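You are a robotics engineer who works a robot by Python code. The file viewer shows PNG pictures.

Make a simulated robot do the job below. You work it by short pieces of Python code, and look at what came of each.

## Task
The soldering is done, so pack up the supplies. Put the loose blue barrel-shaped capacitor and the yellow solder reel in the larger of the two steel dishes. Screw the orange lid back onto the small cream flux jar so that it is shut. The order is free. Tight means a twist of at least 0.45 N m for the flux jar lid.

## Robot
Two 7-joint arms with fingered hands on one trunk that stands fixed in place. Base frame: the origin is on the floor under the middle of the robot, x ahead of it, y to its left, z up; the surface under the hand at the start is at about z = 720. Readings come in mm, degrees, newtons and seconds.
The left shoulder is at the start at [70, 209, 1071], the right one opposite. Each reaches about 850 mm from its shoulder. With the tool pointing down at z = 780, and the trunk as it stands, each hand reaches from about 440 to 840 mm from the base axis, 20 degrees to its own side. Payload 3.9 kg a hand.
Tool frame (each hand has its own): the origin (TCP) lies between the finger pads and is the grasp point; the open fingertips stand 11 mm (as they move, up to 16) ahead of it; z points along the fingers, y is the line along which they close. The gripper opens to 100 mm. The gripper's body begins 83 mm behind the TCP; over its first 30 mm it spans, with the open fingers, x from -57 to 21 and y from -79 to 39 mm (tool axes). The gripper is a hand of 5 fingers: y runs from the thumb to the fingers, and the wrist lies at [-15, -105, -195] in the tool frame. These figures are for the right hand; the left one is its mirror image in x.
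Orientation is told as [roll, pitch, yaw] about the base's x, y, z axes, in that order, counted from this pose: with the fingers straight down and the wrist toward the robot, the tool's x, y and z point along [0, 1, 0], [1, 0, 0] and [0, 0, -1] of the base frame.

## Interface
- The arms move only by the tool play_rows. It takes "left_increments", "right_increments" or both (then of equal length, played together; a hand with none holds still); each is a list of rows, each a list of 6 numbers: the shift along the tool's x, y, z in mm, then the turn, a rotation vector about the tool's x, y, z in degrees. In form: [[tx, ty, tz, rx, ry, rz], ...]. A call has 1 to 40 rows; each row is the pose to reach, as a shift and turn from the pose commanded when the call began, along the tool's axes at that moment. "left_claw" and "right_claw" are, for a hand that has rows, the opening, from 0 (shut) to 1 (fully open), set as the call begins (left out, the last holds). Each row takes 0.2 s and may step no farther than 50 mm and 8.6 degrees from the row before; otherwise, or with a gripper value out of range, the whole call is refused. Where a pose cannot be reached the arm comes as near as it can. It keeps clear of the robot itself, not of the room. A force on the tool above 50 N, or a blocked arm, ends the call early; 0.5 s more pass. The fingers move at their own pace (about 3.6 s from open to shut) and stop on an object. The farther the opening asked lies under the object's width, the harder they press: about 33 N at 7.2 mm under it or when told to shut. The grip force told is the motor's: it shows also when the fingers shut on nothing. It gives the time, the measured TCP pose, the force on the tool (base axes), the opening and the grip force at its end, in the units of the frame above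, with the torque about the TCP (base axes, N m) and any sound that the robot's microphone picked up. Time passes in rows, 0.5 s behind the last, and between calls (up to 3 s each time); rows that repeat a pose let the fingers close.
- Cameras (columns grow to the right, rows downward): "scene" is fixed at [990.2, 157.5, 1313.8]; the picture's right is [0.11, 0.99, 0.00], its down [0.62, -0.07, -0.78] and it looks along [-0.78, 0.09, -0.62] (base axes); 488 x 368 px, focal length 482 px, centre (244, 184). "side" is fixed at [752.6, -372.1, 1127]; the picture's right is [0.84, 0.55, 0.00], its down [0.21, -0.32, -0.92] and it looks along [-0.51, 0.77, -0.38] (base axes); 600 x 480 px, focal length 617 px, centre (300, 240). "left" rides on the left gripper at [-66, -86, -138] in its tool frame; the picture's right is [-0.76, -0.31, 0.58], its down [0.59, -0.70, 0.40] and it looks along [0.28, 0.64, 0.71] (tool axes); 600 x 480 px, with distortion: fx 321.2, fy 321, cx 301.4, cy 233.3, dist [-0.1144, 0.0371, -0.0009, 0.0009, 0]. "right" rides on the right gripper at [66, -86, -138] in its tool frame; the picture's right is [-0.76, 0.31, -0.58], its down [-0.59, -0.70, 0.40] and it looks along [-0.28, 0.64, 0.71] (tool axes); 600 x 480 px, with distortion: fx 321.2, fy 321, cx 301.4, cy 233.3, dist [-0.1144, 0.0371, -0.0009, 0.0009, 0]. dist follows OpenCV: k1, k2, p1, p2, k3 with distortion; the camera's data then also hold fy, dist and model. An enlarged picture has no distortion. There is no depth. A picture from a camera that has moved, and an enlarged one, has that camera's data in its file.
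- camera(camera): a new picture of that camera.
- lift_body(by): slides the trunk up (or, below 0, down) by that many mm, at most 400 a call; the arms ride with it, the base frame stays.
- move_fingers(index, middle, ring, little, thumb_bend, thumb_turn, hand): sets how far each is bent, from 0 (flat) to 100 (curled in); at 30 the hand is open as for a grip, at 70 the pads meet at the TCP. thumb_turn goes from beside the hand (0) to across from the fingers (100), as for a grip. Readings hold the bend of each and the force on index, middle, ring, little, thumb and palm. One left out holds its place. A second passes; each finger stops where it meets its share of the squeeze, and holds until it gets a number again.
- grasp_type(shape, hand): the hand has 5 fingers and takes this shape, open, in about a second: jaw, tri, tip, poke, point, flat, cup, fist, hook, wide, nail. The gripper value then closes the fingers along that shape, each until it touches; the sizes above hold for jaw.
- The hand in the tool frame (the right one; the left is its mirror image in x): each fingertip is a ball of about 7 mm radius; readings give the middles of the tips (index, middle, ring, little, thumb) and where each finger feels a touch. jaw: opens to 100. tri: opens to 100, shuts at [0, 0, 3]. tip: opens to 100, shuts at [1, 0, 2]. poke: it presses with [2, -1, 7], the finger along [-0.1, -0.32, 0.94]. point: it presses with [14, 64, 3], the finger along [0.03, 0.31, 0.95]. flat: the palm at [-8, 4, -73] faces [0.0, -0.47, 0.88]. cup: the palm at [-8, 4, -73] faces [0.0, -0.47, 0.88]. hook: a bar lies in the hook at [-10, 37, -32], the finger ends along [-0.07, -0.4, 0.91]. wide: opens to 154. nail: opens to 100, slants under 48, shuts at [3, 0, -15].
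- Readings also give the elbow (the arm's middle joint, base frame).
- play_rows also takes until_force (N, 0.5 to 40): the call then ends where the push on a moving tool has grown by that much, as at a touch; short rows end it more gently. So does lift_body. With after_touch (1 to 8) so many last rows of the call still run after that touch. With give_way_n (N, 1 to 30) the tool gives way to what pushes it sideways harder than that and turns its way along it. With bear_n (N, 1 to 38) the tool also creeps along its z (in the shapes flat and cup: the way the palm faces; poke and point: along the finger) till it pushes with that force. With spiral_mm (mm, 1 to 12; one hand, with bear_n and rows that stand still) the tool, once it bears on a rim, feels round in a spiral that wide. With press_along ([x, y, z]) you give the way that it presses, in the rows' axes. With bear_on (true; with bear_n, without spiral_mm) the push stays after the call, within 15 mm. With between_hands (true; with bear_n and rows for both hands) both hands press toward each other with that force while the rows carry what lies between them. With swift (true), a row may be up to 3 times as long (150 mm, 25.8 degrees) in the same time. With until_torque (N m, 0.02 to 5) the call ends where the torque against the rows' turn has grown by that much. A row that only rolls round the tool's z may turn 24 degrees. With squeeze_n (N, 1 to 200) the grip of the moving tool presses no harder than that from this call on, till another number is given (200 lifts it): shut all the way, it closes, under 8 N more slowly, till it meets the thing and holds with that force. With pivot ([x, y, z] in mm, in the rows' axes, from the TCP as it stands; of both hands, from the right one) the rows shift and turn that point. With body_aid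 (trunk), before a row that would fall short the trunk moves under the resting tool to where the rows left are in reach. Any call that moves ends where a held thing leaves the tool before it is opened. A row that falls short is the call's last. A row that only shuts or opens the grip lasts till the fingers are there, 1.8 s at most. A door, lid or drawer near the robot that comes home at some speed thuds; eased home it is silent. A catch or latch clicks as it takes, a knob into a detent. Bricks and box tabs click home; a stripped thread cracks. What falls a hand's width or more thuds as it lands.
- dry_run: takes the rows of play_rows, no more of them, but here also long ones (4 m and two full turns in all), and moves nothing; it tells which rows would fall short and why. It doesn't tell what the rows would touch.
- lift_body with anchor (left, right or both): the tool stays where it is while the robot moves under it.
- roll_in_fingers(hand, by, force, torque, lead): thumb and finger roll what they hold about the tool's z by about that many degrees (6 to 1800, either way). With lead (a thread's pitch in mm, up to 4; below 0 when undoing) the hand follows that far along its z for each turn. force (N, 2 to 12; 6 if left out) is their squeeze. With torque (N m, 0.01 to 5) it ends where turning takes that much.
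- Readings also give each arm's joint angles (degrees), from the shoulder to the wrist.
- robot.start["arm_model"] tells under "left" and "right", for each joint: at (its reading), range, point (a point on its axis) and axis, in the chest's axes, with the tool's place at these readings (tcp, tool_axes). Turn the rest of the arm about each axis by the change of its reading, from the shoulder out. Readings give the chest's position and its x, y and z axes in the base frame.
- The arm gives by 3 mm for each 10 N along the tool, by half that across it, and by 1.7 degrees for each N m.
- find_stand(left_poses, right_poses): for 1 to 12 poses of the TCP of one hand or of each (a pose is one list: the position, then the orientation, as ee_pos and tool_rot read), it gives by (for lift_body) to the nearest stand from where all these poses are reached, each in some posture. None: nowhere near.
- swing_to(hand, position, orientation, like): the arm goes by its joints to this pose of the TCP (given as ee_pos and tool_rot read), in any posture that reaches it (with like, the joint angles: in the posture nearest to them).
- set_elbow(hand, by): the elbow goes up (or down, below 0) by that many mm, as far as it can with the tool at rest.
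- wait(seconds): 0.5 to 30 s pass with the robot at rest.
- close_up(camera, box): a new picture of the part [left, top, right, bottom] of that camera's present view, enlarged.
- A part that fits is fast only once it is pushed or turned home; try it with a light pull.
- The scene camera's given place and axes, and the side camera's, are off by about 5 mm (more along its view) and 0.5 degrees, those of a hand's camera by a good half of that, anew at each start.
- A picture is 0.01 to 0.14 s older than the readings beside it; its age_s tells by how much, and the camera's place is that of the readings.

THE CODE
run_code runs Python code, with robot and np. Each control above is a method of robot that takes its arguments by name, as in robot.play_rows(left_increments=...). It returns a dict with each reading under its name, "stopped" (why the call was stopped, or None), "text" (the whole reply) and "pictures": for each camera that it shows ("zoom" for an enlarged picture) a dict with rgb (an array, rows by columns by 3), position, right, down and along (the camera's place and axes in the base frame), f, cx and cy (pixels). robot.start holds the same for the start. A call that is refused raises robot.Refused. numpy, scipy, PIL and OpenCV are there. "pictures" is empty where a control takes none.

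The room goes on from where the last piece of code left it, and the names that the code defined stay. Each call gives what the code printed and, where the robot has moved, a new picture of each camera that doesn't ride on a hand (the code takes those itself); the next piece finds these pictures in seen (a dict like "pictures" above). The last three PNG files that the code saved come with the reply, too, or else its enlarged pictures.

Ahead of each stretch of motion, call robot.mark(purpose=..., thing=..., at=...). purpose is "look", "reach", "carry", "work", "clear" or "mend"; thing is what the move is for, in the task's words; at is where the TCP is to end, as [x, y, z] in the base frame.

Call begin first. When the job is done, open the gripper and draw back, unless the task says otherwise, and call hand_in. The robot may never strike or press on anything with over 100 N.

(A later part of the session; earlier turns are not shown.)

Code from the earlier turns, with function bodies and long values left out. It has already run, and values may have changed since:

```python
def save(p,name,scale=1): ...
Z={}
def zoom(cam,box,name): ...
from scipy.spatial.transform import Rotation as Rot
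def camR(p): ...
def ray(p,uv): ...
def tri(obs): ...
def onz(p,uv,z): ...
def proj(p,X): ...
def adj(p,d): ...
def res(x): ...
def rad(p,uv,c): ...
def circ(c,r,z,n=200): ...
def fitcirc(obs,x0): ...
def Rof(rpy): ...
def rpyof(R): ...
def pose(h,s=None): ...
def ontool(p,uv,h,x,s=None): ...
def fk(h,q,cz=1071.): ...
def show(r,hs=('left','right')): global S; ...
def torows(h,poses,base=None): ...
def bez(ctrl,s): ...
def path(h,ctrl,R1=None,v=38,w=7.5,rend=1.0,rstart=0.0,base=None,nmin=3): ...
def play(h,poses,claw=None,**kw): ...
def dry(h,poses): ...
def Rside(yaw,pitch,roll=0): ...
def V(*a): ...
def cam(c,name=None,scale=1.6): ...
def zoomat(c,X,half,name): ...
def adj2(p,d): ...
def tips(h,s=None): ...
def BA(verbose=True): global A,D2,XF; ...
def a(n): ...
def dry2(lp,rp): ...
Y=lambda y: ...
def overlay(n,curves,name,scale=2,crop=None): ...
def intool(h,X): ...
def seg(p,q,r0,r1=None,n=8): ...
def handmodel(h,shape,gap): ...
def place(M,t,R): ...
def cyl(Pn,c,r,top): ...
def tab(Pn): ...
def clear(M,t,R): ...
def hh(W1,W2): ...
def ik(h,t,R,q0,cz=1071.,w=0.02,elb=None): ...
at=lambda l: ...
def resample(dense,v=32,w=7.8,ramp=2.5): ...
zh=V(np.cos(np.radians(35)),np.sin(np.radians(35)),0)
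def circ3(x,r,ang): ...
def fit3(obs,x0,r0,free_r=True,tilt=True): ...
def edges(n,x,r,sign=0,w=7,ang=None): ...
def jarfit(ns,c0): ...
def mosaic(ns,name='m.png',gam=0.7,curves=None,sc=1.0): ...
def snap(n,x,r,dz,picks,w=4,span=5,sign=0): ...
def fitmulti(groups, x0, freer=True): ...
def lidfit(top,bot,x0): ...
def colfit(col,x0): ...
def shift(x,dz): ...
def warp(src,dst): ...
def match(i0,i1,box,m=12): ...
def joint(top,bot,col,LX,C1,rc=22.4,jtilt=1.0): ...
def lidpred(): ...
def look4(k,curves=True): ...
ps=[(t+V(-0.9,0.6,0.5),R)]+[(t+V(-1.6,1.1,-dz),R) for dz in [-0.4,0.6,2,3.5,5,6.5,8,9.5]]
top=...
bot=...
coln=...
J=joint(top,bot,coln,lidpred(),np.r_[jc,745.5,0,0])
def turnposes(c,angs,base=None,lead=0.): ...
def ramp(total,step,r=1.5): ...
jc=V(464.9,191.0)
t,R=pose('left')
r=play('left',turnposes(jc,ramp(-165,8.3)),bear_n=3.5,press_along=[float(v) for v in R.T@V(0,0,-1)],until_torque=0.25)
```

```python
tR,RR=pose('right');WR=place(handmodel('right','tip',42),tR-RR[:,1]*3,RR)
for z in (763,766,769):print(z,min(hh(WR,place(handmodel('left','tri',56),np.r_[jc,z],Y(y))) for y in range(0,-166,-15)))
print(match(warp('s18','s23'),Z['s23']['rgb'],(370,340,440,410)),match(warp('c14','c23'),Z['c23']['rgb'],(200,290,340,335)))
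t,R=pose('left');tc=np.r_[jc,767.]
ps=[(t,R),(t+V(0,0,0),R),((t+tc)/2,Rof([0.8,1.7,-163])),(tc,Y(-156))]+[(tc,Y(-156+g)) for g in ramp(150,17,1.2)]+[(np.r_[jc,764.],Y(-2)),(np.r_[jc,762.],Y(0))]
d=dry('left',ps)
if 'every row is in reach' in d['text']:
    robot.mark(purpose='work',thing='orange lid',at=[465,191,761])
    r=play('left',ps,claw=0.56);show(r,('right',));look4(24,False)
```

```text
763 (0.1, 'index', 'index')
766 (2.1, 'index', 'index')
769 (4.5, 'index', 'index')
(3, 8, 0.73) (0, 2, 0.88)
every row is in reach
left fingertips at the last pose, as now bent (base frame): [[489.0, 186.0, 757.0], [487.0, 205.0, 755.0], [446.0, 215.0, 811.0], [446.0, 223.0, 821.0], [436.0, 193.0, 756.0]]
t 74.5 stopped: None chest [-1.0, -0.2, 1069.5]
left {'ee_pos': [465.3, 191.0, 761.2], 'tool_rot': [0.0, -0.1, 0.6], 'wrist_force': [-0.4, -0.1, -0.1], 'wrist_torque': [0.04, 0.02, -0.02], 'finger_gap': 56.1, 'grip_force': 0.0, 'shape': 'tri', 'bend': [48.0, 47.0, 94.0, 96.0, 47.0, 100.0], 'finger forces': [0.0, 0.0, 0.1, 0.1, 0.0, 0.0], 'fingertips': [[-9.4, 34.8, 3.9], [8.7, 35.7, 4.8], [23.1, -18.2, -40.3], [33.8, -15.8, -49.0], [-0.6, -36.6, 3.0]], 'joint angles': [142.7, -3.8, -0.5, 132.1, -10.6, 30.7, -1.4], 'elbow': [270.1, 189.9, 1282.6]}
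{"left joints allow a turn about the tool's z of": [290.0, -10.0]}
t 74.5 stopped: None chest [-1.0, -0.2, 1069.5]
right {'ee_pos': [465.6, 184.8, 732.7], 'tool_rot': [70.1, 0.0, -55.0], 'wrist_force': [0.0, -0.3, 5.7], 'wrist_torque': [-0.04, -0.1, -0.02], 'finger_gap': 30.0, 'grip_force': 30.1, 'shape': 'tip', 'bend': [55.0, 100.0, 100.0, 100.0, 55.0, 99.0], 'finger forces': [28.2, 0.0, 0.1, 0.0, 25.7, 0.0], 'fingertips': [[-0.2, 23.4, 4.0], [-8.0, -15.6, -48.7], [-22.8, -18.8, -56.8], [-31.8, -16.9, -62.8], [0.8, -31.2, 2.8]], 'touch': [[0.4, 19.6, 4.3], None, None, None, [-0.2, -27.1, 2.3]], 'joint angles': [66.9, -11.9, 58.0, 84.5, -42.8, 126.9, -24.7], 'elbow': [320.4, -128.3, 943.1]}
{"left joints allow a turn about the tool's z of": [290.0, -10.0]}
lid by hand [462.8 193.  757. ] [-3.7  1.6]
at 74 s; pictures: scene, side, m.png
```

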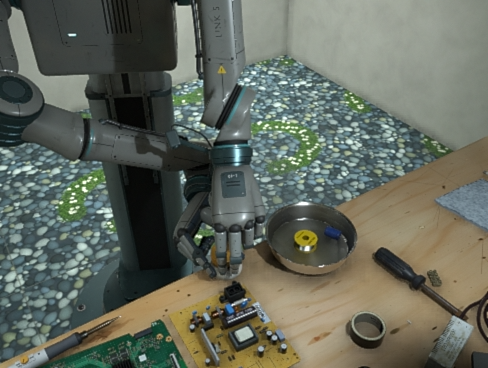

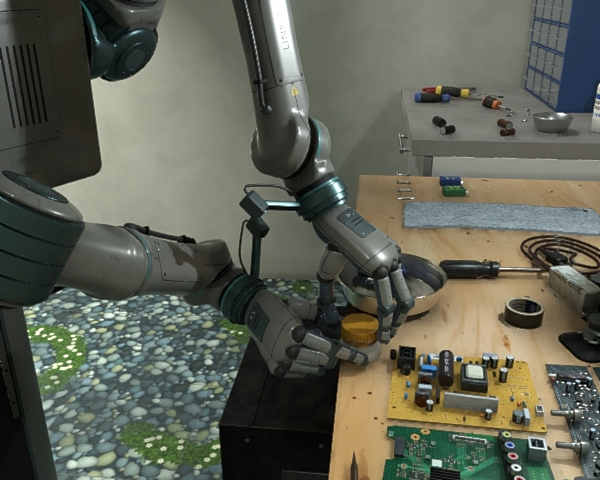

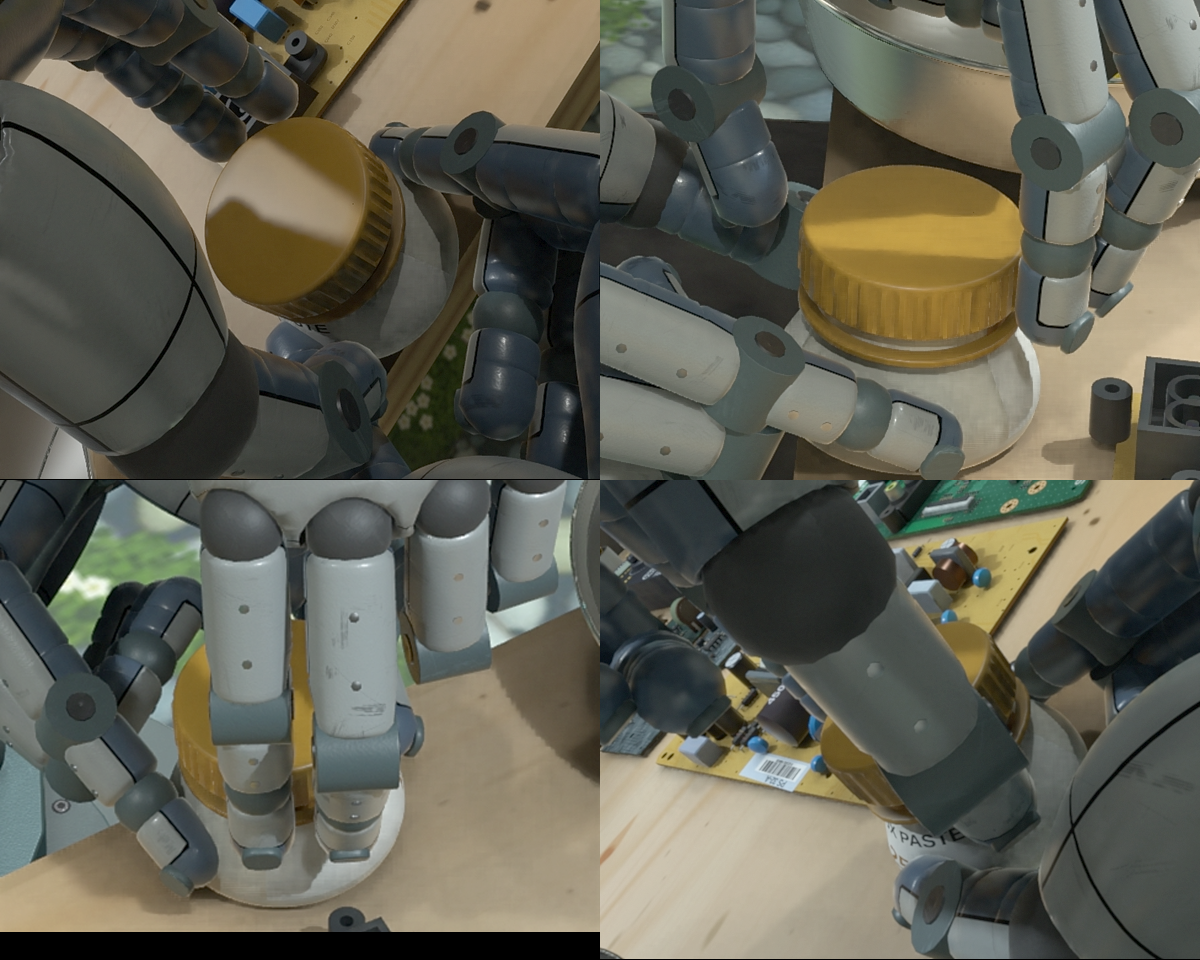

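```python
top={'l24':[(205,225),(217,175),(245,139),(272,122),(305,116),(335,124),(212,272),(240,305)],'s24':[(205,205),(245,175),(310,165),(370,174),(405,193)],'c24':[(141,175),(150,147)]}
bot={'l24':[(394,215),(385,255),(360,292),(392,190),(320,314)],'s24':[(210,300),(250,329),(310,339),(360,334),(400,316)],'c24':[(150,232),(172,256)]}
coln={'s24':[(208,330),(250,358),(310,368),(365,360),(405,338)],'c24':[(152,250),(178,272),(247,281)],'l24':[(404,225),(398,265),(372,305),(345,322)]}
J=joint(top,bot,coln,np.r_[465.5,189,762,0,0],np.r_[465.5,189,745,0,0],jtilt=0.2)
pip=tri([(a('s24'),(170,343)),(a('c24'),(62,184)),(a('l24'),(465,141))]);dip=tri([(a('s24'),(268,396)),(a('c24'),(111,254))])
print('right index PIP cap',pip,np.linalg.norm(pip[0][:2]-J[:2]),'DIP',dip,np.linalg.norm(dip[0][:2]-J[:2]),tips('right')[[0,4]].round(1))
tR,RR=pose('right');WR=place(handmodel('right','tip',41),tR-RR[:,1]*3,RR)
for z in (758,760,762):print(z,[hh(WR,place(handmodel('left','tri',36),np.r_[J[:2],z],Y(y)))[0] for y in range(0,-166,-15)])
```

```text
lid [468.22 188.47 763.23] [ 2.25 -2.15] collar [467.9  189.71 744.14] [-3.16 -2.75] {'c24': [0.5, 0.6], 'l24': [1.2, -0.1], 's24': [1.1, 0.1]} [ 0.09  0.01  0.19 -0.35] 0.1
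right index PIP cap (array([459.83443632, 146.51050914, 756.31161528]), [0.8, 0.9, 1.5]) 42.79108868821625 DIP (array([474.42083773, 157.3457642 , 743.52033095]), [0.0, 0.0]) 31.73602207758948 [[482.  167.8 731.2]
 [450.1 212.  732.5]]
758 [11.3, 10.5, 8.3, 5.8, 2.8, 1.1, 2.4, 1.5, 1.1, 3.9, 7.9, 7.4]
760 [12.9, 12.0, 10.0, 7.6, 4.3, 2.6, 3.6, 3.0, 2.4, 4.8, 9.6, 9.2]
762 [14.6, 13.4, 11.7, 9.3, 6.0, 4.1, 4.7, 4.6, 3.8, 5.9, 10.3, 11.0]
at 74 s; pictures: none, as the robot has not moved
```

```python
jc=V(467.4,188.8)
t,R=pose('left');tg_=np.r_[jc+V(0.5,-0.5),761.2]
r=play('left',[(tg_,R)],claw=0.0,squeeze_n=30);show(r,('right',));look4(25,False)
```

```text
t 75.1 stopped: None chest [-1.0, -0.2, 1069.5]
left {'ee_pos': [468.4, 189.7, 762.0], 'tool_rot': [0.1, -0.1, 0.5], 'wrist_force': [0.4, -0.6, 0.0], 'wrist_torque': [0.02, 0.02, -0.02], 'finger_gap': 46.3, 'grip_force': 0.0, 'shape': 'tri', 'bend': [54.0, 54.0, 94.0, 96.0, 49.0, 100.0], 'finger forces': [0.4, 0.0, 0.0, 0.1, 0.1, 0.0], 'fingertips': [[-9.0, 26.6, 3.6], [8.9, 27.1, 4.4], [23.1, -18.2, -40.3], [33.8, -15.8, -49.0], [-0.3, -31.1, 3.1]], 'touch': [[-7.1, 20.9, 3.3], None, None, None, None], 'joint angles': [142.7, -4.2, -0.2, 131.6, -10.0, 30.1, -1.2], 'elbow': [267.2, 186.5, 1279.4]}
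{"left joints allow a turn about the tool's z of": [290.0, -10.0]}
t 75.1 stopped: None chest [-1.0, -0.2, 1069.5]
right {'ee_pos': [465.7, 184.8, 732.7], 'tool_rot': [70.1, 0.0, -55.0], 'wrist_force': [0.2, -1.4, 5.4], 'wrist_torque': [-0.06, -0.08, -0.03], 'finger_gap': 30.0, 'grip_force': 30.5, 'shape': 'tip', 'bend': [55.0, 100.0, 100.0, 100.0, 55.0, 99.0], 'finger forces': [28.3, 0.1, 0.0, 0.0, 25.7, 0.0], 'fingertips': [[-0.2, 23.4, 4.0], [-8.0, -15.6, -48.7], [-22.8, -18.8, -56.8], [-31.8, -16.9, -62.8], [0.8, -31.2, 2.8]], 'touch': [[0.7, 19.5, 3.7], None, None, None, [-0.2, -27.1, 2.1]], 'joint angles': [66.9, -11.9, 58.0, 84.5, -42.8, 126.9, -24.7], 'elbow': [320.4, -128.3, 943.1]}
{"left joints allow a turn about the tool's z of": [290.0, -10.0]}
lid by hand [465.9 191.7 757.8] [-3.7  1.5]
at 75 s; pictures: scene, side, m.png
```

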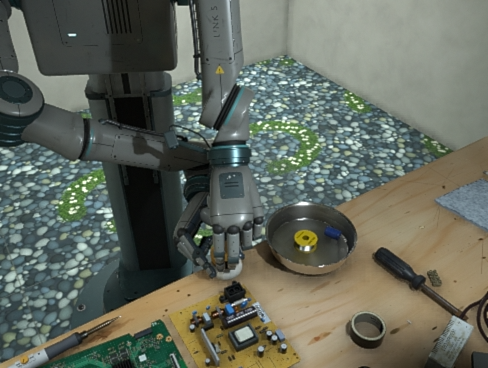

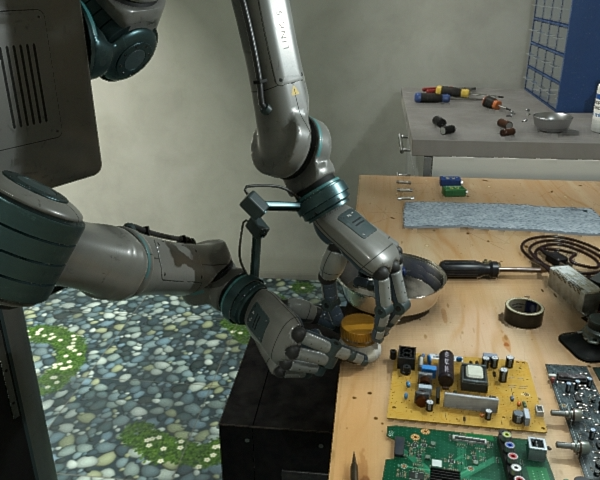

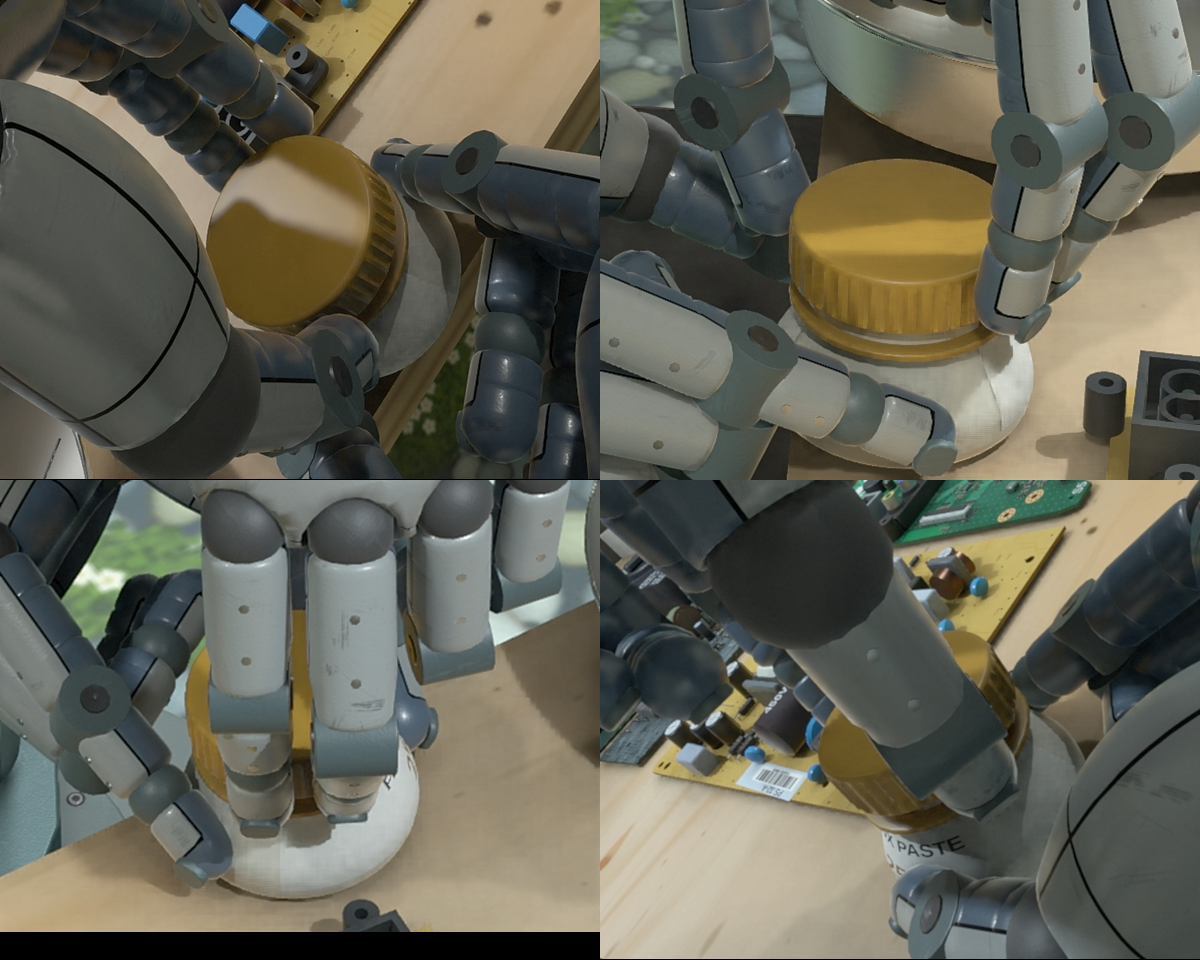

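```python
r=robot.play_rows(left_increments=[[0]*6],left_claw=0.0);show(r)
if r['left_grip_force']>18:
    r=play('left',turnposes(jc,ramp(-165,7.5),lead=-4),until_torque=0.25);show(r,('right',))
look4(26,False)
```

```text
t 76.1 stopped: None chest [-1.0, -0.1, 1069.5]
left {'ee_pos': [468.4, 190.2, 761.7], 'tool_rot': [0.1, 0.0, 0.4], 'wrist_force': [0.6, 0.3, -0.3], 'mean force': [0.59, 0.37, -0.1], 'wrist_torque': [0.0, 0.0, -0.04], 'finger_gap': 34.5, 'grip_force': 20.5, 'shape': 'tri', 'bend': [56.0, 57.0, 96.0, 99.0, 55.0, 100.0], 'finger forces': [7.9, 10.5, 0.0, 0.1, 17.6, 0.1], 'fingertips': [[-8.0, 23.9, 4.4], [8.8, 23.6, 4.1], [22.1, -18.1, -45.7], [31.7, -17.4, -54.3], [0.1, -26.9, 2.6]], 'touch': [[-8.2, 20.2, 3.6], [8.2, 19.1, 3.7], None, None, [-1.0, -22.0, 3.2]], 'joint angles': [142.7, -4.1, -0.2, 131.6, -10.2, 30.2, -1.3], 'elbow': [267.2, 186.5, 1279.4]}
right {'ee_pos': [465.4, 184.9, 732.9], 'tool_rot': [70.1, 0.0, -55.0], 'wrist_force': [-0.3, -0.8, 5.9], 'mean force': [-0.25, -0.96, 6.08], 'wrist_torque': [0.01, -0.06, 0.03], 'finger_gap': 29.9, 'grip_force': 29.9, 'shape': 'tip', 'bend': [55.0, 100.0, 100.0, 100.0, 55.0, 100.0], 'finger forces': [28.8, 0.0, 0.0, 0.0, 26.8, 0.0], 'fingertips': [[-0.2, 23.4, 4.0], [-8.0, -15.6, -48.7], [-22.8, -18.8, -56.8], [-31.8, -16.9, -62.8], [1.4, -30.5, 2.7]], 'touch': [[0.2, 20.7, 4.2], None, None, None, [0.2, -27.8, 2.7]], 'joint angles': [67.0, -11.9, 57.9, 84.6, -42.9, 126.9, -24.7], 'elbow': [320.4, -124.5, 948.2]}
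{"left joints allow a turn about the tool's z of": [290.0, -10.0]}
t 79.7 stopped: stopped in row 16 (left hand): the torque grew by the amount asked; the commanded pose is now the measured one chest [-1.2, 0.5, 1069.5]
left {'ee_pos': [467.4, 185.9, 760.6], 'tool_rot': [0.3, 0.2, -99.6], 'wrist_force': [0.6, 0.9, -0.5], 'wrist_torque': [0.06, 0.03, 0.16], 'finger_gap': 31.0, 'grip_force': 29.5, 'shape': 'tri', 'bend': [56.0, 58.0, 100.0, 100.0, 55.0, 99.0], 'finger forces': [11.4, 16.7, 0.0, 0.0, 28.4, 0.0], 'fingertips': [[-9.9, 23.0, 4.4], [9.3, 21.8, 3.7], [23.2, -18.8, -54.3], [32.3, -17.0, -62.7], [-3.2, -25.8, 3.3]], 'touch': [[-7.3, 21.0, 2.7], [7.9, 17.0, 3.2], None, None, [-2.8, -21.3, 2.8]], 'joint angles': [109.9, 57.5, 46.3, 99.4, -24.1, -61.0, -71.0], 'elbow': [240.4, 438.6, 1108.9]}
{"left joints allow a turn about the tool's z of": [190.0, -50.0], 'stopped in row 16 (left hand)': 'the torque grew by the amount asked; the commanded pose is now the measured one'}
t 79.7 stopped: stopped in row 16 (left hand): the torque grew by the amount asked; the commanded pose is now the measured one chest [-1.2, 0.5, 1069.5]
right {'ee_pos': [465.3, 184.6, 734.1], 'tool_rot': [70.1, -0.2, -55.9], 'wrist_force': [0.2, -1.3, 2.7], 'wrist_torque': [-0.09, -0.1, -0.19], 'finger_gap': 29.8, 'grip_force': 29.8, 'shape': 'tip', 'bend': [55.0, 100.0, 100.0, 100.0, 55.0, 100.0], 'finger forces': [28.7, 0.0, 0.0, 0.0, 26.6, 0.0], 'fingertips': [[-0.2, 23.4, 4.0], [-8.0, -15.6, -48.7], [-22.8, -18.8, -56.8], [-31.8, -16.9, -62.8], [0.7, -31.7, 3.0]], 'touch': [[-0.5, 19.5, 3.8], None, None, None, [-0.5, -26.7, 3.1]], 'joint angles': [67.2, -12.5, 57.7, 84.2, -42.9, 128.3, -25.1], 'elbow': [315.7, -121.9, 949.1]}
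{"left joints allow a turn about the tool's z of": [190.0, -50.0], 'stopped in row 16 (left hand)': 'the torque grew by the amount asked; the commanded pose is now the measured one'}
lid by hand [469.8 188.  756.4] [1.9 3.1]
at 80 s; pictures: scene, side, m.png
```

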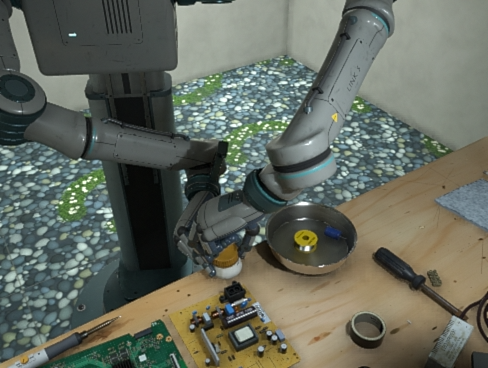

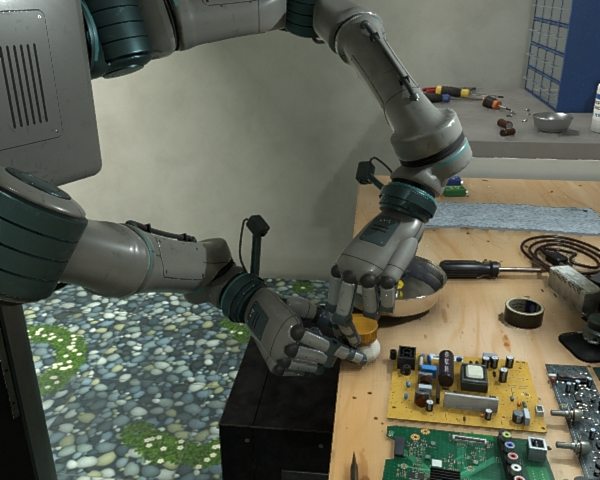

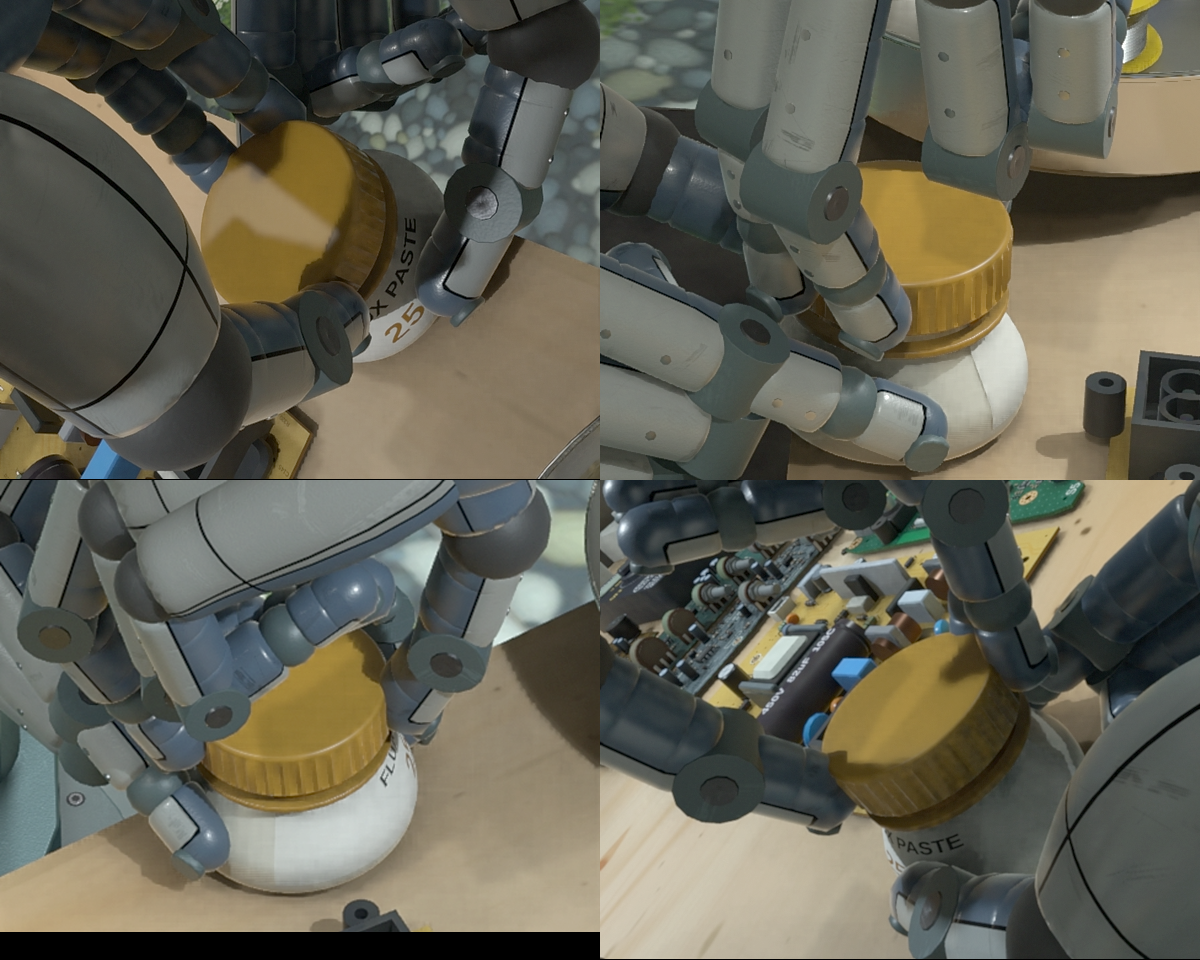

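```python
t,R=pose('left');ax=t+R@V(-1,-1.5,0);print(ax)
r=play('left',turnposes(ax,-np.arange(1,25)*1.75,lead=-4),until_torque=0.44);show(r,('right',));print(r['text'][-400:])
look4(27,False)
```

```text
[466.66417212 187.54576953 760.60000005]
t 84.0 stopped: stopped in row 9 (left hand): the torque grew by the amount asked; the commanded pose is now the measured one chest [-0.5, 0.2, 1069.5]
left {'ee_pos': [468.7, 186.2, 760.5], 'tool_rot': [0.1, 0.1, -112.6], 'wrist_force': [-0.8, -0.6, -0.4], 'wrist_torque': [0.03, 0.03, 0.53], 'finger_gap': 30.9, 'grip_force': 29.6, 'shape': 'tri', 'bend': [56.0, 58.0, 100.0, 100.0, 55.0, 100.0], 'finger forces': [11.1, 19.5, 0.0, 0.1, 28.3, 0.0], 'fingertips': [[-9.1, 23.4, 4.4], [9.3, 21.8, 3.7], [23.2, -18.8, -54.3], [32.3, -17.0, -62.7], [-1.1, -26.1, 2.5]], 'touch': [[-9.2, 20.8, 3.0], [8.9, 19.8, 3.0], None, None, [-0.6, -22.1, 2.1]], 'joint angles': [107.1, 53.0, 48.7, 93.9, -18.5, -71.7, -78.7], 'elbow': [257.4, 426.6, 1106.7]}
{"left joints allow a turn about the tool's z of": [180.0, -120.0], 'stopped in row 9 (left hand)': 'the torque grew by the amount asked; the commanded pose is now the measured one'}
t 84.0 stopped: stopped in row 9 (left hand): the torque grew by the amount asked; the commanded pose is now the measured one chest [-0.5, 0.2, 1069.5]
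right {'ee_pos': [465.2, 184.7, 733.0], 'tool_rot': [70.1, 0.0, -57.6], 'wrist_force': [1.0, 0.4, 1.6], 'wrist_torque': [0.0, -0.05, -0.56], 'finger_gap': 29.7, 'grip_force': 29.7, 'shape': 'tip', 'bend': [55.0, 100.0, 100.0, 100.0, 55.0, 100.0], 'finger forces': [28.6, 0.1, 0.0, 0.0, 27.7, 0.1], 'fingertips': [[-0.2, 23.4, 4.0], [-8.0, -15.6, -48.7], [-22.8, -18.8, -56.8], [-31.8, -16.9, -62.8], [0.7, -31.7, 3.0]], 'touch': [[-1.1, 19.7, 5.2], None, None, None, [-0.3, -27.6, 3.6]], 'joint angles': [67.1, -13.6, 57.8, 83.0, -42.6, 130.0, -25.7], 'elbow': [315.0, -118.4, 947.9]}
{"left joints allow a turn about the tool's z of": [180.0, -120.0], 'stopped in row 9 (left hand)': 'the torque grew by the amount asked; the commanded pose is now the measured one'}
3.6, 57.8, 83.0, -42.6, 130.0, -25.7]
right_elbow: [315.0, -118.4, 947.9]
left joints allow a turn about the tool's z of: [180.0, -120.0]
trunk travel left (down, up): [-712.0, 128.0]
chest position: [-0.5, 0.2, 1069.5]
chest axes: [[1.0, 0.0, 0.0], [0.0, 1.0, -0.0001], [0.0, 0.0001, 1.0]]
stopped in row 9 (left hand): the torque grew by the amount asked; the commanded pose is now the measured one
lid by hand [471.5 187.7 756.3] [2.8 2.6]
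at 84 s; pictures: scene, side, m.png
```

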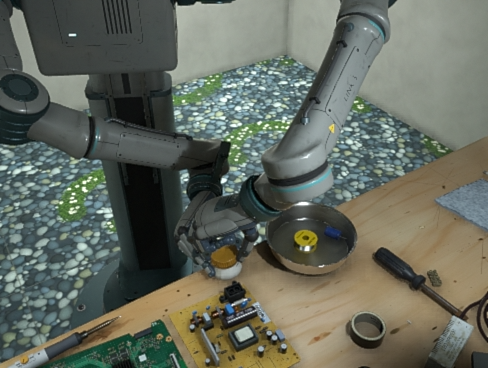

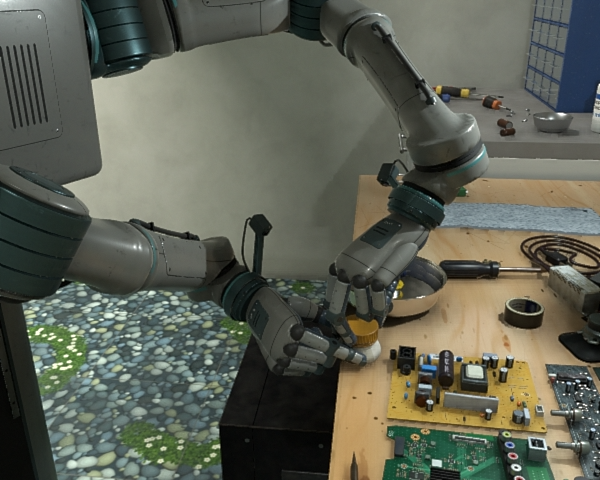

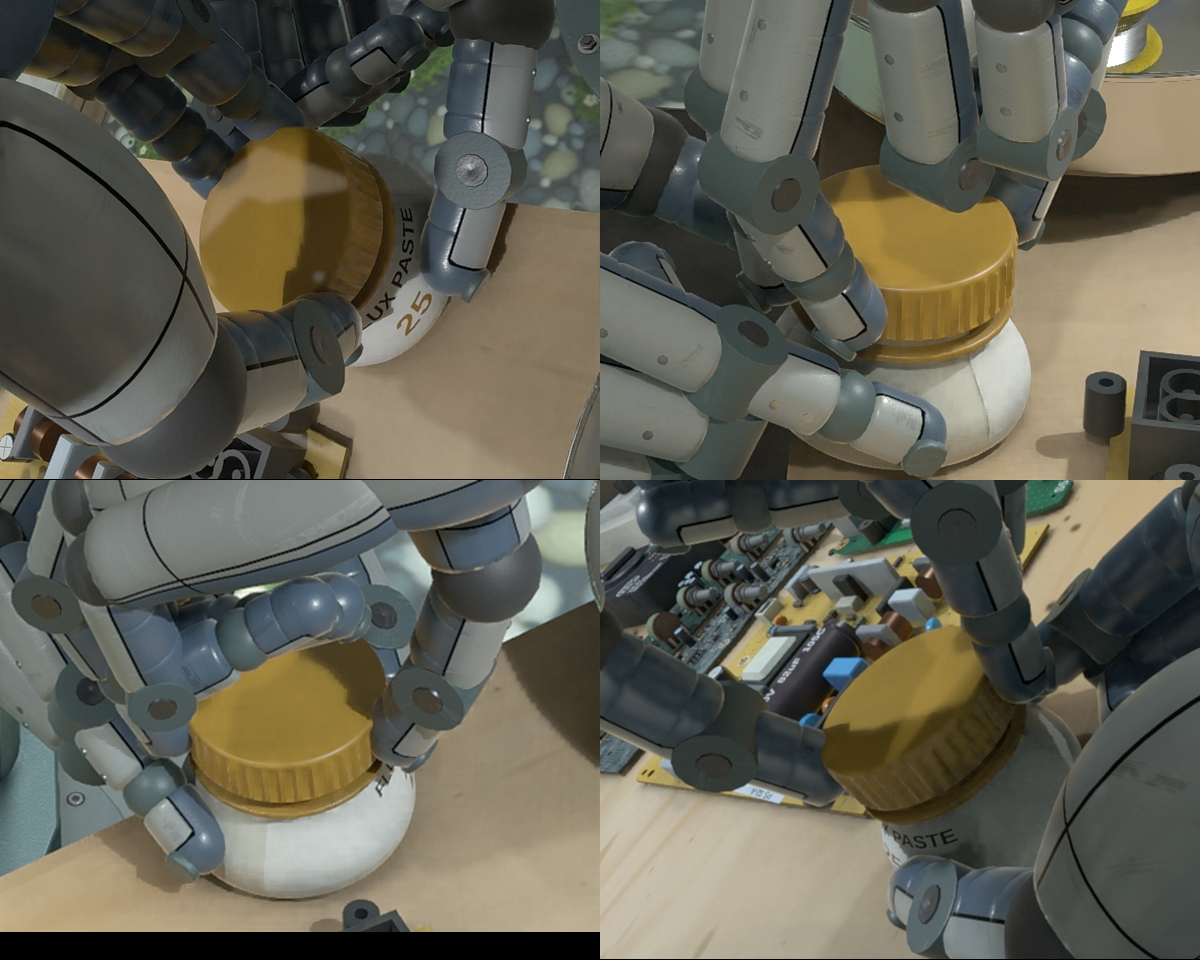

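```python
C=np.r_[jc,750]
zoomat('left',C,70,'l28');zoomat('side',C,32,'s28');zoomat('scene',C,24,'c28');zoomat('right',C,70,'r28')
import os
for c in 'lscr':os.remove(c+'28.png')
mosaic([c+'28' for c in 'lscr'],gam=0.6)
```

```text
at 84 s; pictures: m.png
```

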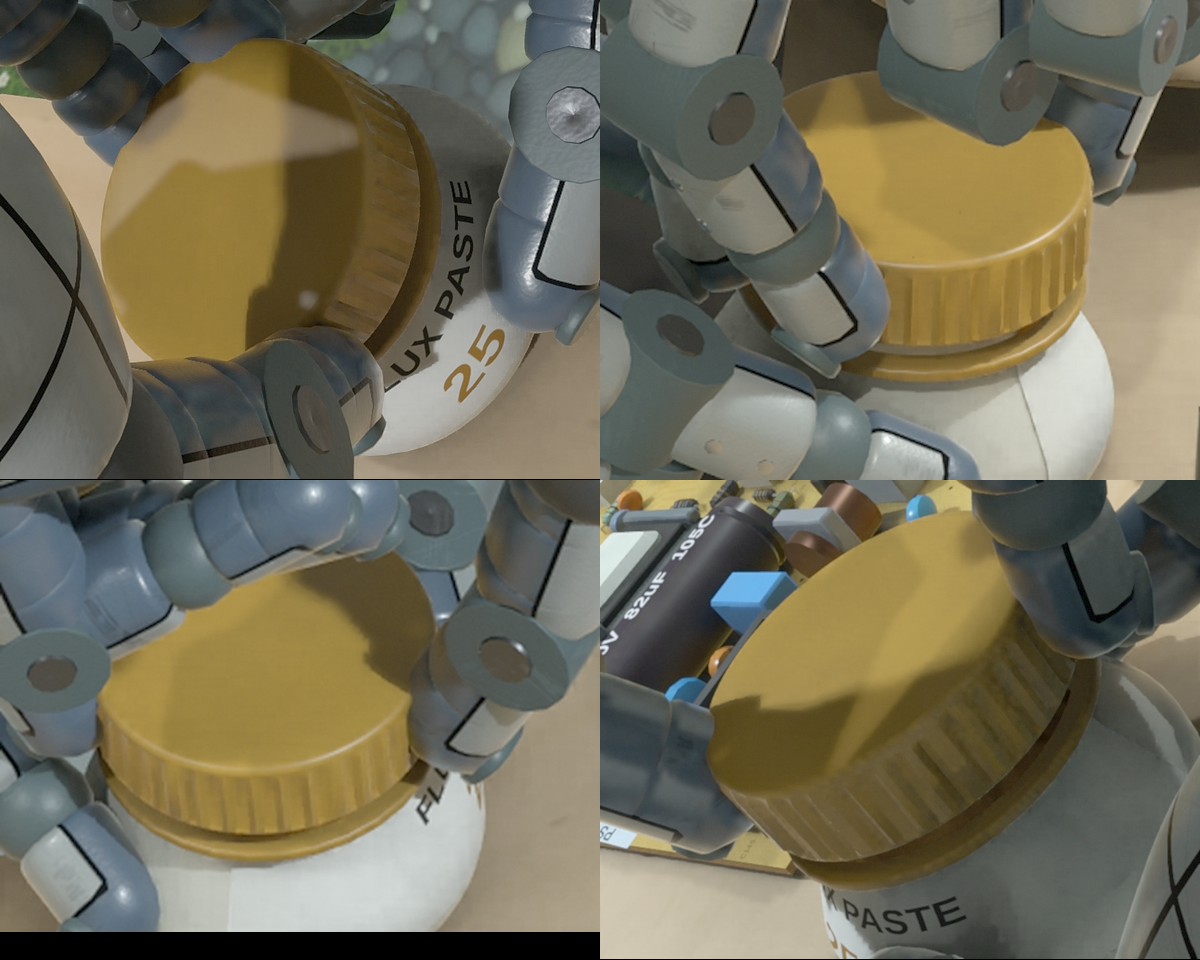

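```python
robot.mark(purpose='clear',thing='flux jar',at=[470,270,880])
r=robot.play_rows(left_increments=[[0]*6],right_increments=[[0]*6],left_claw=0.54,right_claw=0.72);show(r)
look4(29,False)
```

```text
t 86.1 stopped: None chest [-0.5, 0.1, 1069.5]
left {'ee_pos': [468.6, 186.3, 760.7], 'tool_rot': [0.1, 0.0, -113.5], 'wrist_force': [0.1, 0.3, -0.5], 'mean force': [-0.03, 0.16, -0.29], 'wrist_torque': [0.01, -0.02, -0.01], 'finger_gap': 54.2, 'grip_force': 0.1, 'shape': 'tri', 'bend': [48.0, 48.0, 94.0, 96.0, 48.0, 100.0], 'finger forces': [0.0, 0.1, 0.0, 0.0, 0.0, 0.0], 'fingertips': [[-8.6, 34.1, 4.5], [9.3, 34.0, 3.4], [23.0, -16.5, -41.1], [32.8, -15.2, -49.5], [0.2, -35.8, 2.9]], 'joint angles': [107.0, 52.8, 48.9, 93.6, -18.3, -72.4, -79.2], 'elbow': [257.9, 422.4, 1109.3]}
right {'ee_pos': [464.9, 184.9, 732.7], 'tool_rot': [70.0, -0.1, -56.6], 'wrist_force': [0.9, 0.9, -0.1], 'mean force': [-0.13, -0.06, 0.29], 'wrist_torque': [0.0, 0.03, -0.01], 'finger_gap': 62.8, 'grip_force': 0.2, 'shape': 'tip', 'bend': [42.0, 91.0, 94.0, 96.0, 40.0, 100.0], 'finger forces': [0.0, 0.0, 0.1, 0.0, 0.0, 0.0], 'fingertips': [[0.2, 42.9, 2.6], [-8.9, -12.0, -33.6], [-22.6, -16.5, -41.3], [-32.6, -16.6, -48.5], [-0.5, -44.0, 3.2]], 'joint angles': [67.1, -12.9, 57.8, 83.8, -42.7, 128.9, -25.3], 'elbow': [317.0, -119.0, 949.1]}
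{"left joints allow a turn about the tool's z of": [180.0, -120.0], "right joints allow a turn about the tool's z of": [250.0, -40.0]}
lid by hand [471.5 187.8 756.5] [2.8 2.7]
at 91 s; pictures: scene, side, m.png
```

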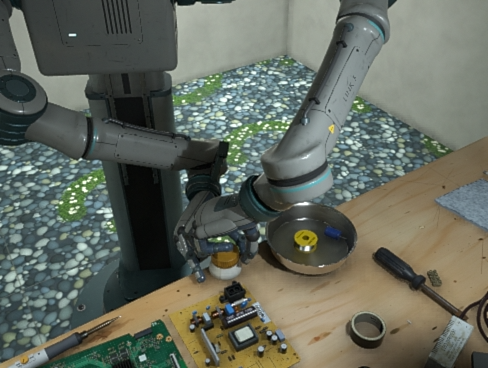

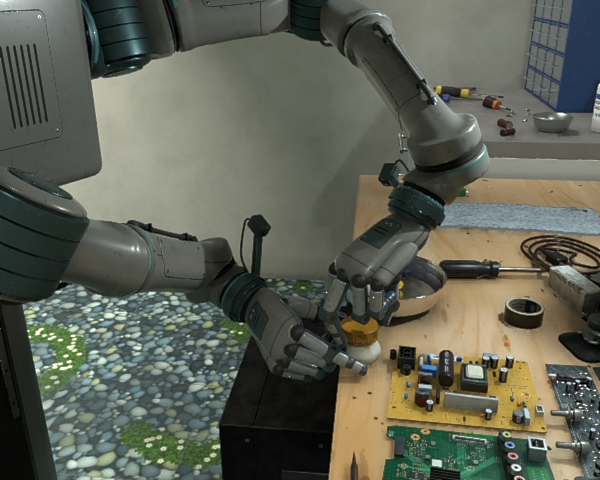

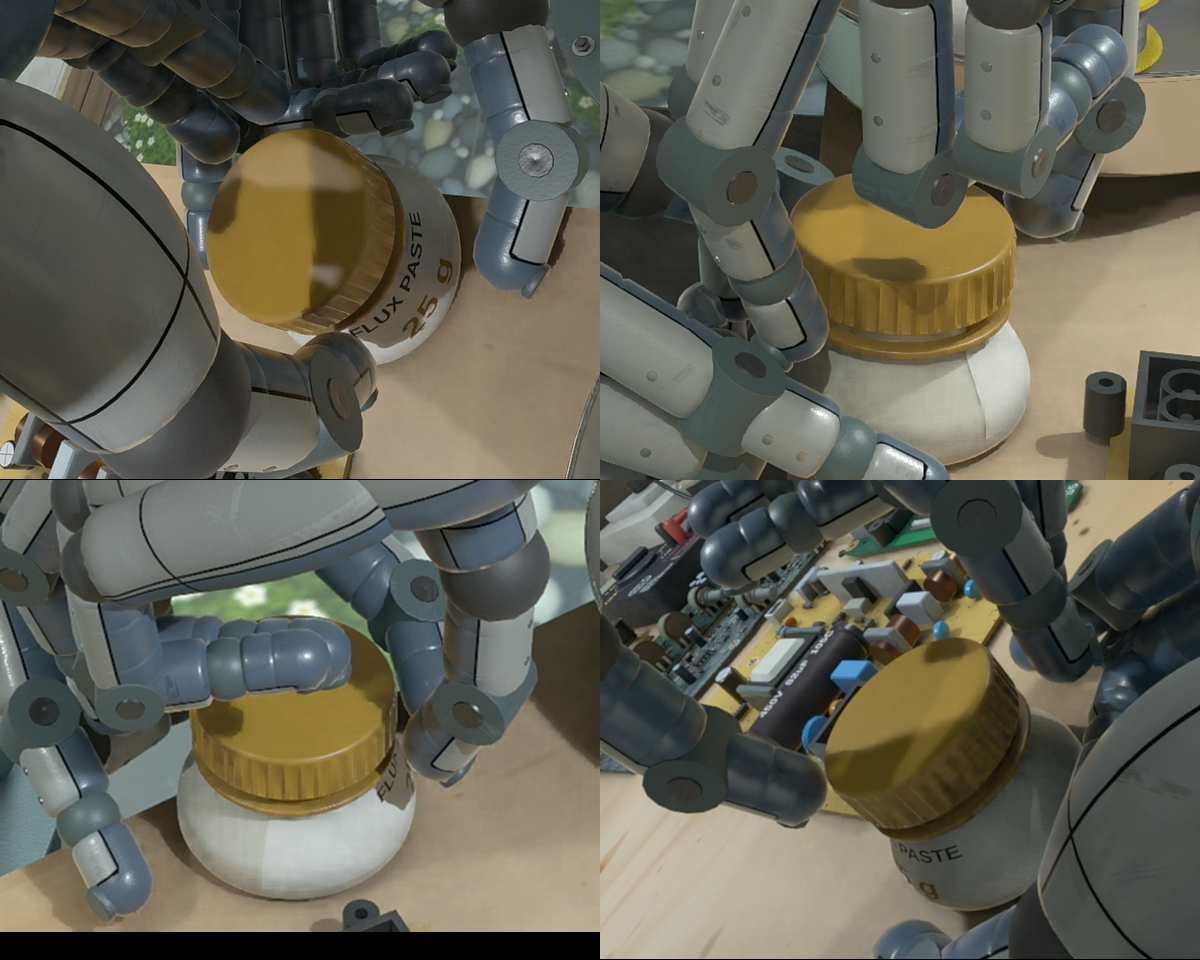

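```python
tl_,Rl_=pose('left');tr_,Rr_=pose('right')
lp=path('left',[tl_+V(0,0,110),V(480,250,915)],Y(-90),nmin=11)
rp=path('right',[tr_-zh*75+V(0,0,8),V(395,60,790)],Rside(50,25),nmin=11)
print(len(lp),len(rp))
M1=handmodel('left','tri',56);M2=handmodel('right','tip',72)
print([ (min(clear(M1,*p).values())[0],min(clear(M2,*q).values())[0],hh(place(M1,*p),place(M2,*q))[0]) for p,q in zip(lp,rp)])
d=dry2(lp,rp)
if 'every row is in reach' in d['text'] and len(lp)==len(rp):
    robot.mark(purpose='clear',thing='flux jar',at=[480,250,915])
    r=robot.play_rows(left_increments=torows('left',lp),right_increments=torows('right',rp));show(r)
zoomat('side',np.r_[jc,742],42,'s30');zoomat('scene',[450,290,740],90,'c30');zoomat('right',np.r_[jc,742],80,'r30')
```

```text
11 11
[(7.4, 4.8, 3.8), (12.3, 6.3, 16.9), (25.5, 9.2, 35.9), (44.2, 18.7, 59.9), (65.6, 34.3, 87.3), (87.7, 50.9, 110.3), (105.8, 66.2, 132.6), (121.1, 79.3, 154.6), (132.7, 89.4, 173.6), (139.7, 96.0, 186.9), (142.0, 98.3, 191.9)]
['every row is in reach']
t 95.9 stopped: None chest [-0.4, 0.3, 1069.5]
left {'ee_pos': [479.4, 252.3, 914.4], 'tool_rot': [0.1, -0.1, -90.1], 'wrist_force': [-0.5, 0.5, -0.3], 'wrist_torque': [-0.02, 0.0, -0.01], 'finger_gap': 54.2, 'grip_force': 0.0, 'shape': 'tri', 'bend': [48.0, 49.0, 94.0, 96.0, 48.0, 100.0], 'finger forces': [0.0, 0.0, 0.1, 0.0, 0.0, 0.1], 'fingertips': [[-8.5, 34.1, 4.9], [9.3, 34.0, 3.4], [23.0, -16.5, -41.1], [32.8, -15.2, -49.5], [0.2, -35.8, 2.9]], 'joint angles': [134.1, 68.0, 43.3, 99.6, -16.2, -82.8, -50.8], 'elbow': [176.9, 468.7, 1142.8]}
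right {'ee_pos': [395.2, 60.1, 789.1], 'tool_rot': [64.9, 0.1, -40.0], 'wrist_force': [0.5, 0.4, 0.8], 'wrist_torque': [0.0, -0.05, 0.0], 'finger_gap': 62.8, 'grip_force': 0.1, 'shape': 'tip', 'bend': [42.0, 91.0, 94.0, 96.0, 40.0, 100.0], 'finger forces': [0.1, 0.0, 0.1, 0.0, 0.0, 0.0], 'fingertips': [[0.2, 42.9, 2.6], [-8.9, -12.0, -33.6], [-22.6, -16.5, -41.3], [-32.6, -16.6, -48.5], [-0.5, -44.0, 3.2]], 'joint angles': [87.9, 13.2, 47.1, 131.4, -47.7, 128.3, -23.7], 'elbow': [354.6, -251.9, 1037.4]}
{"left joints allow a turn about the tool's z of": [200.0, -230.0], "right joints allow a turn about the tool's z of": [270.0, -120.0]}
at 99 s; pictures: scene, side, s30.png, c30.png, r30.png
```

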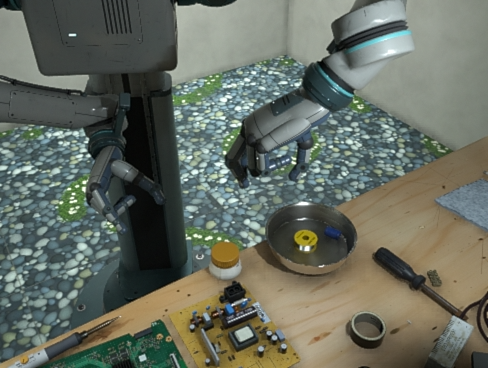

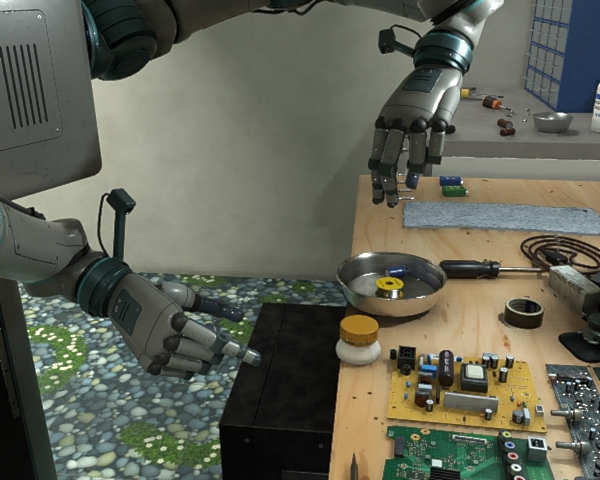

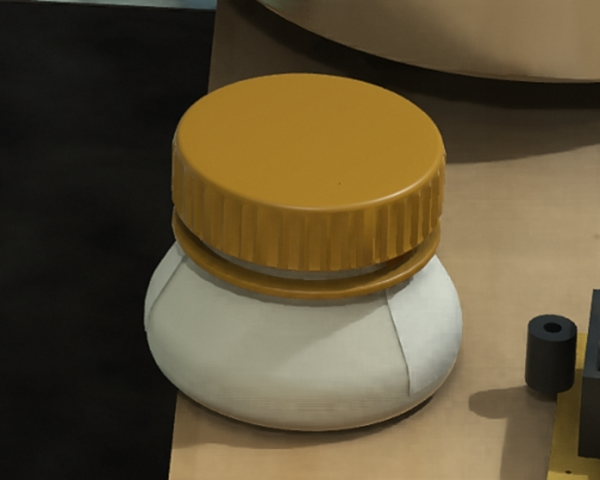

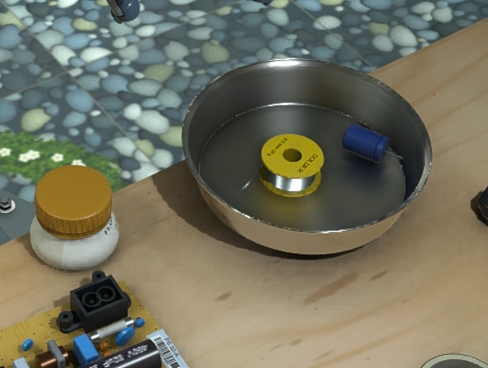

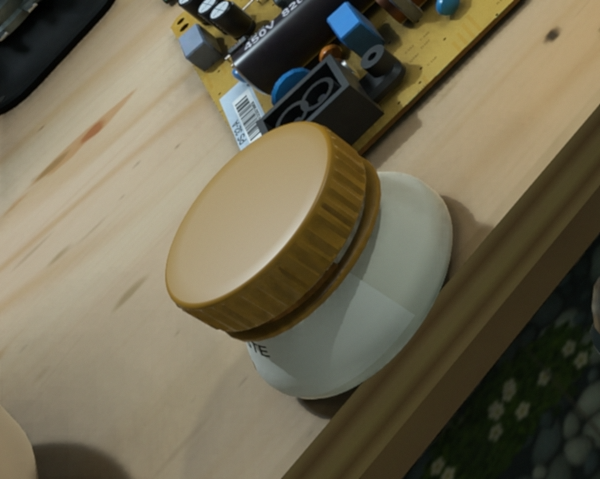

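Request:
hand_in()

```text
Handed in.
```

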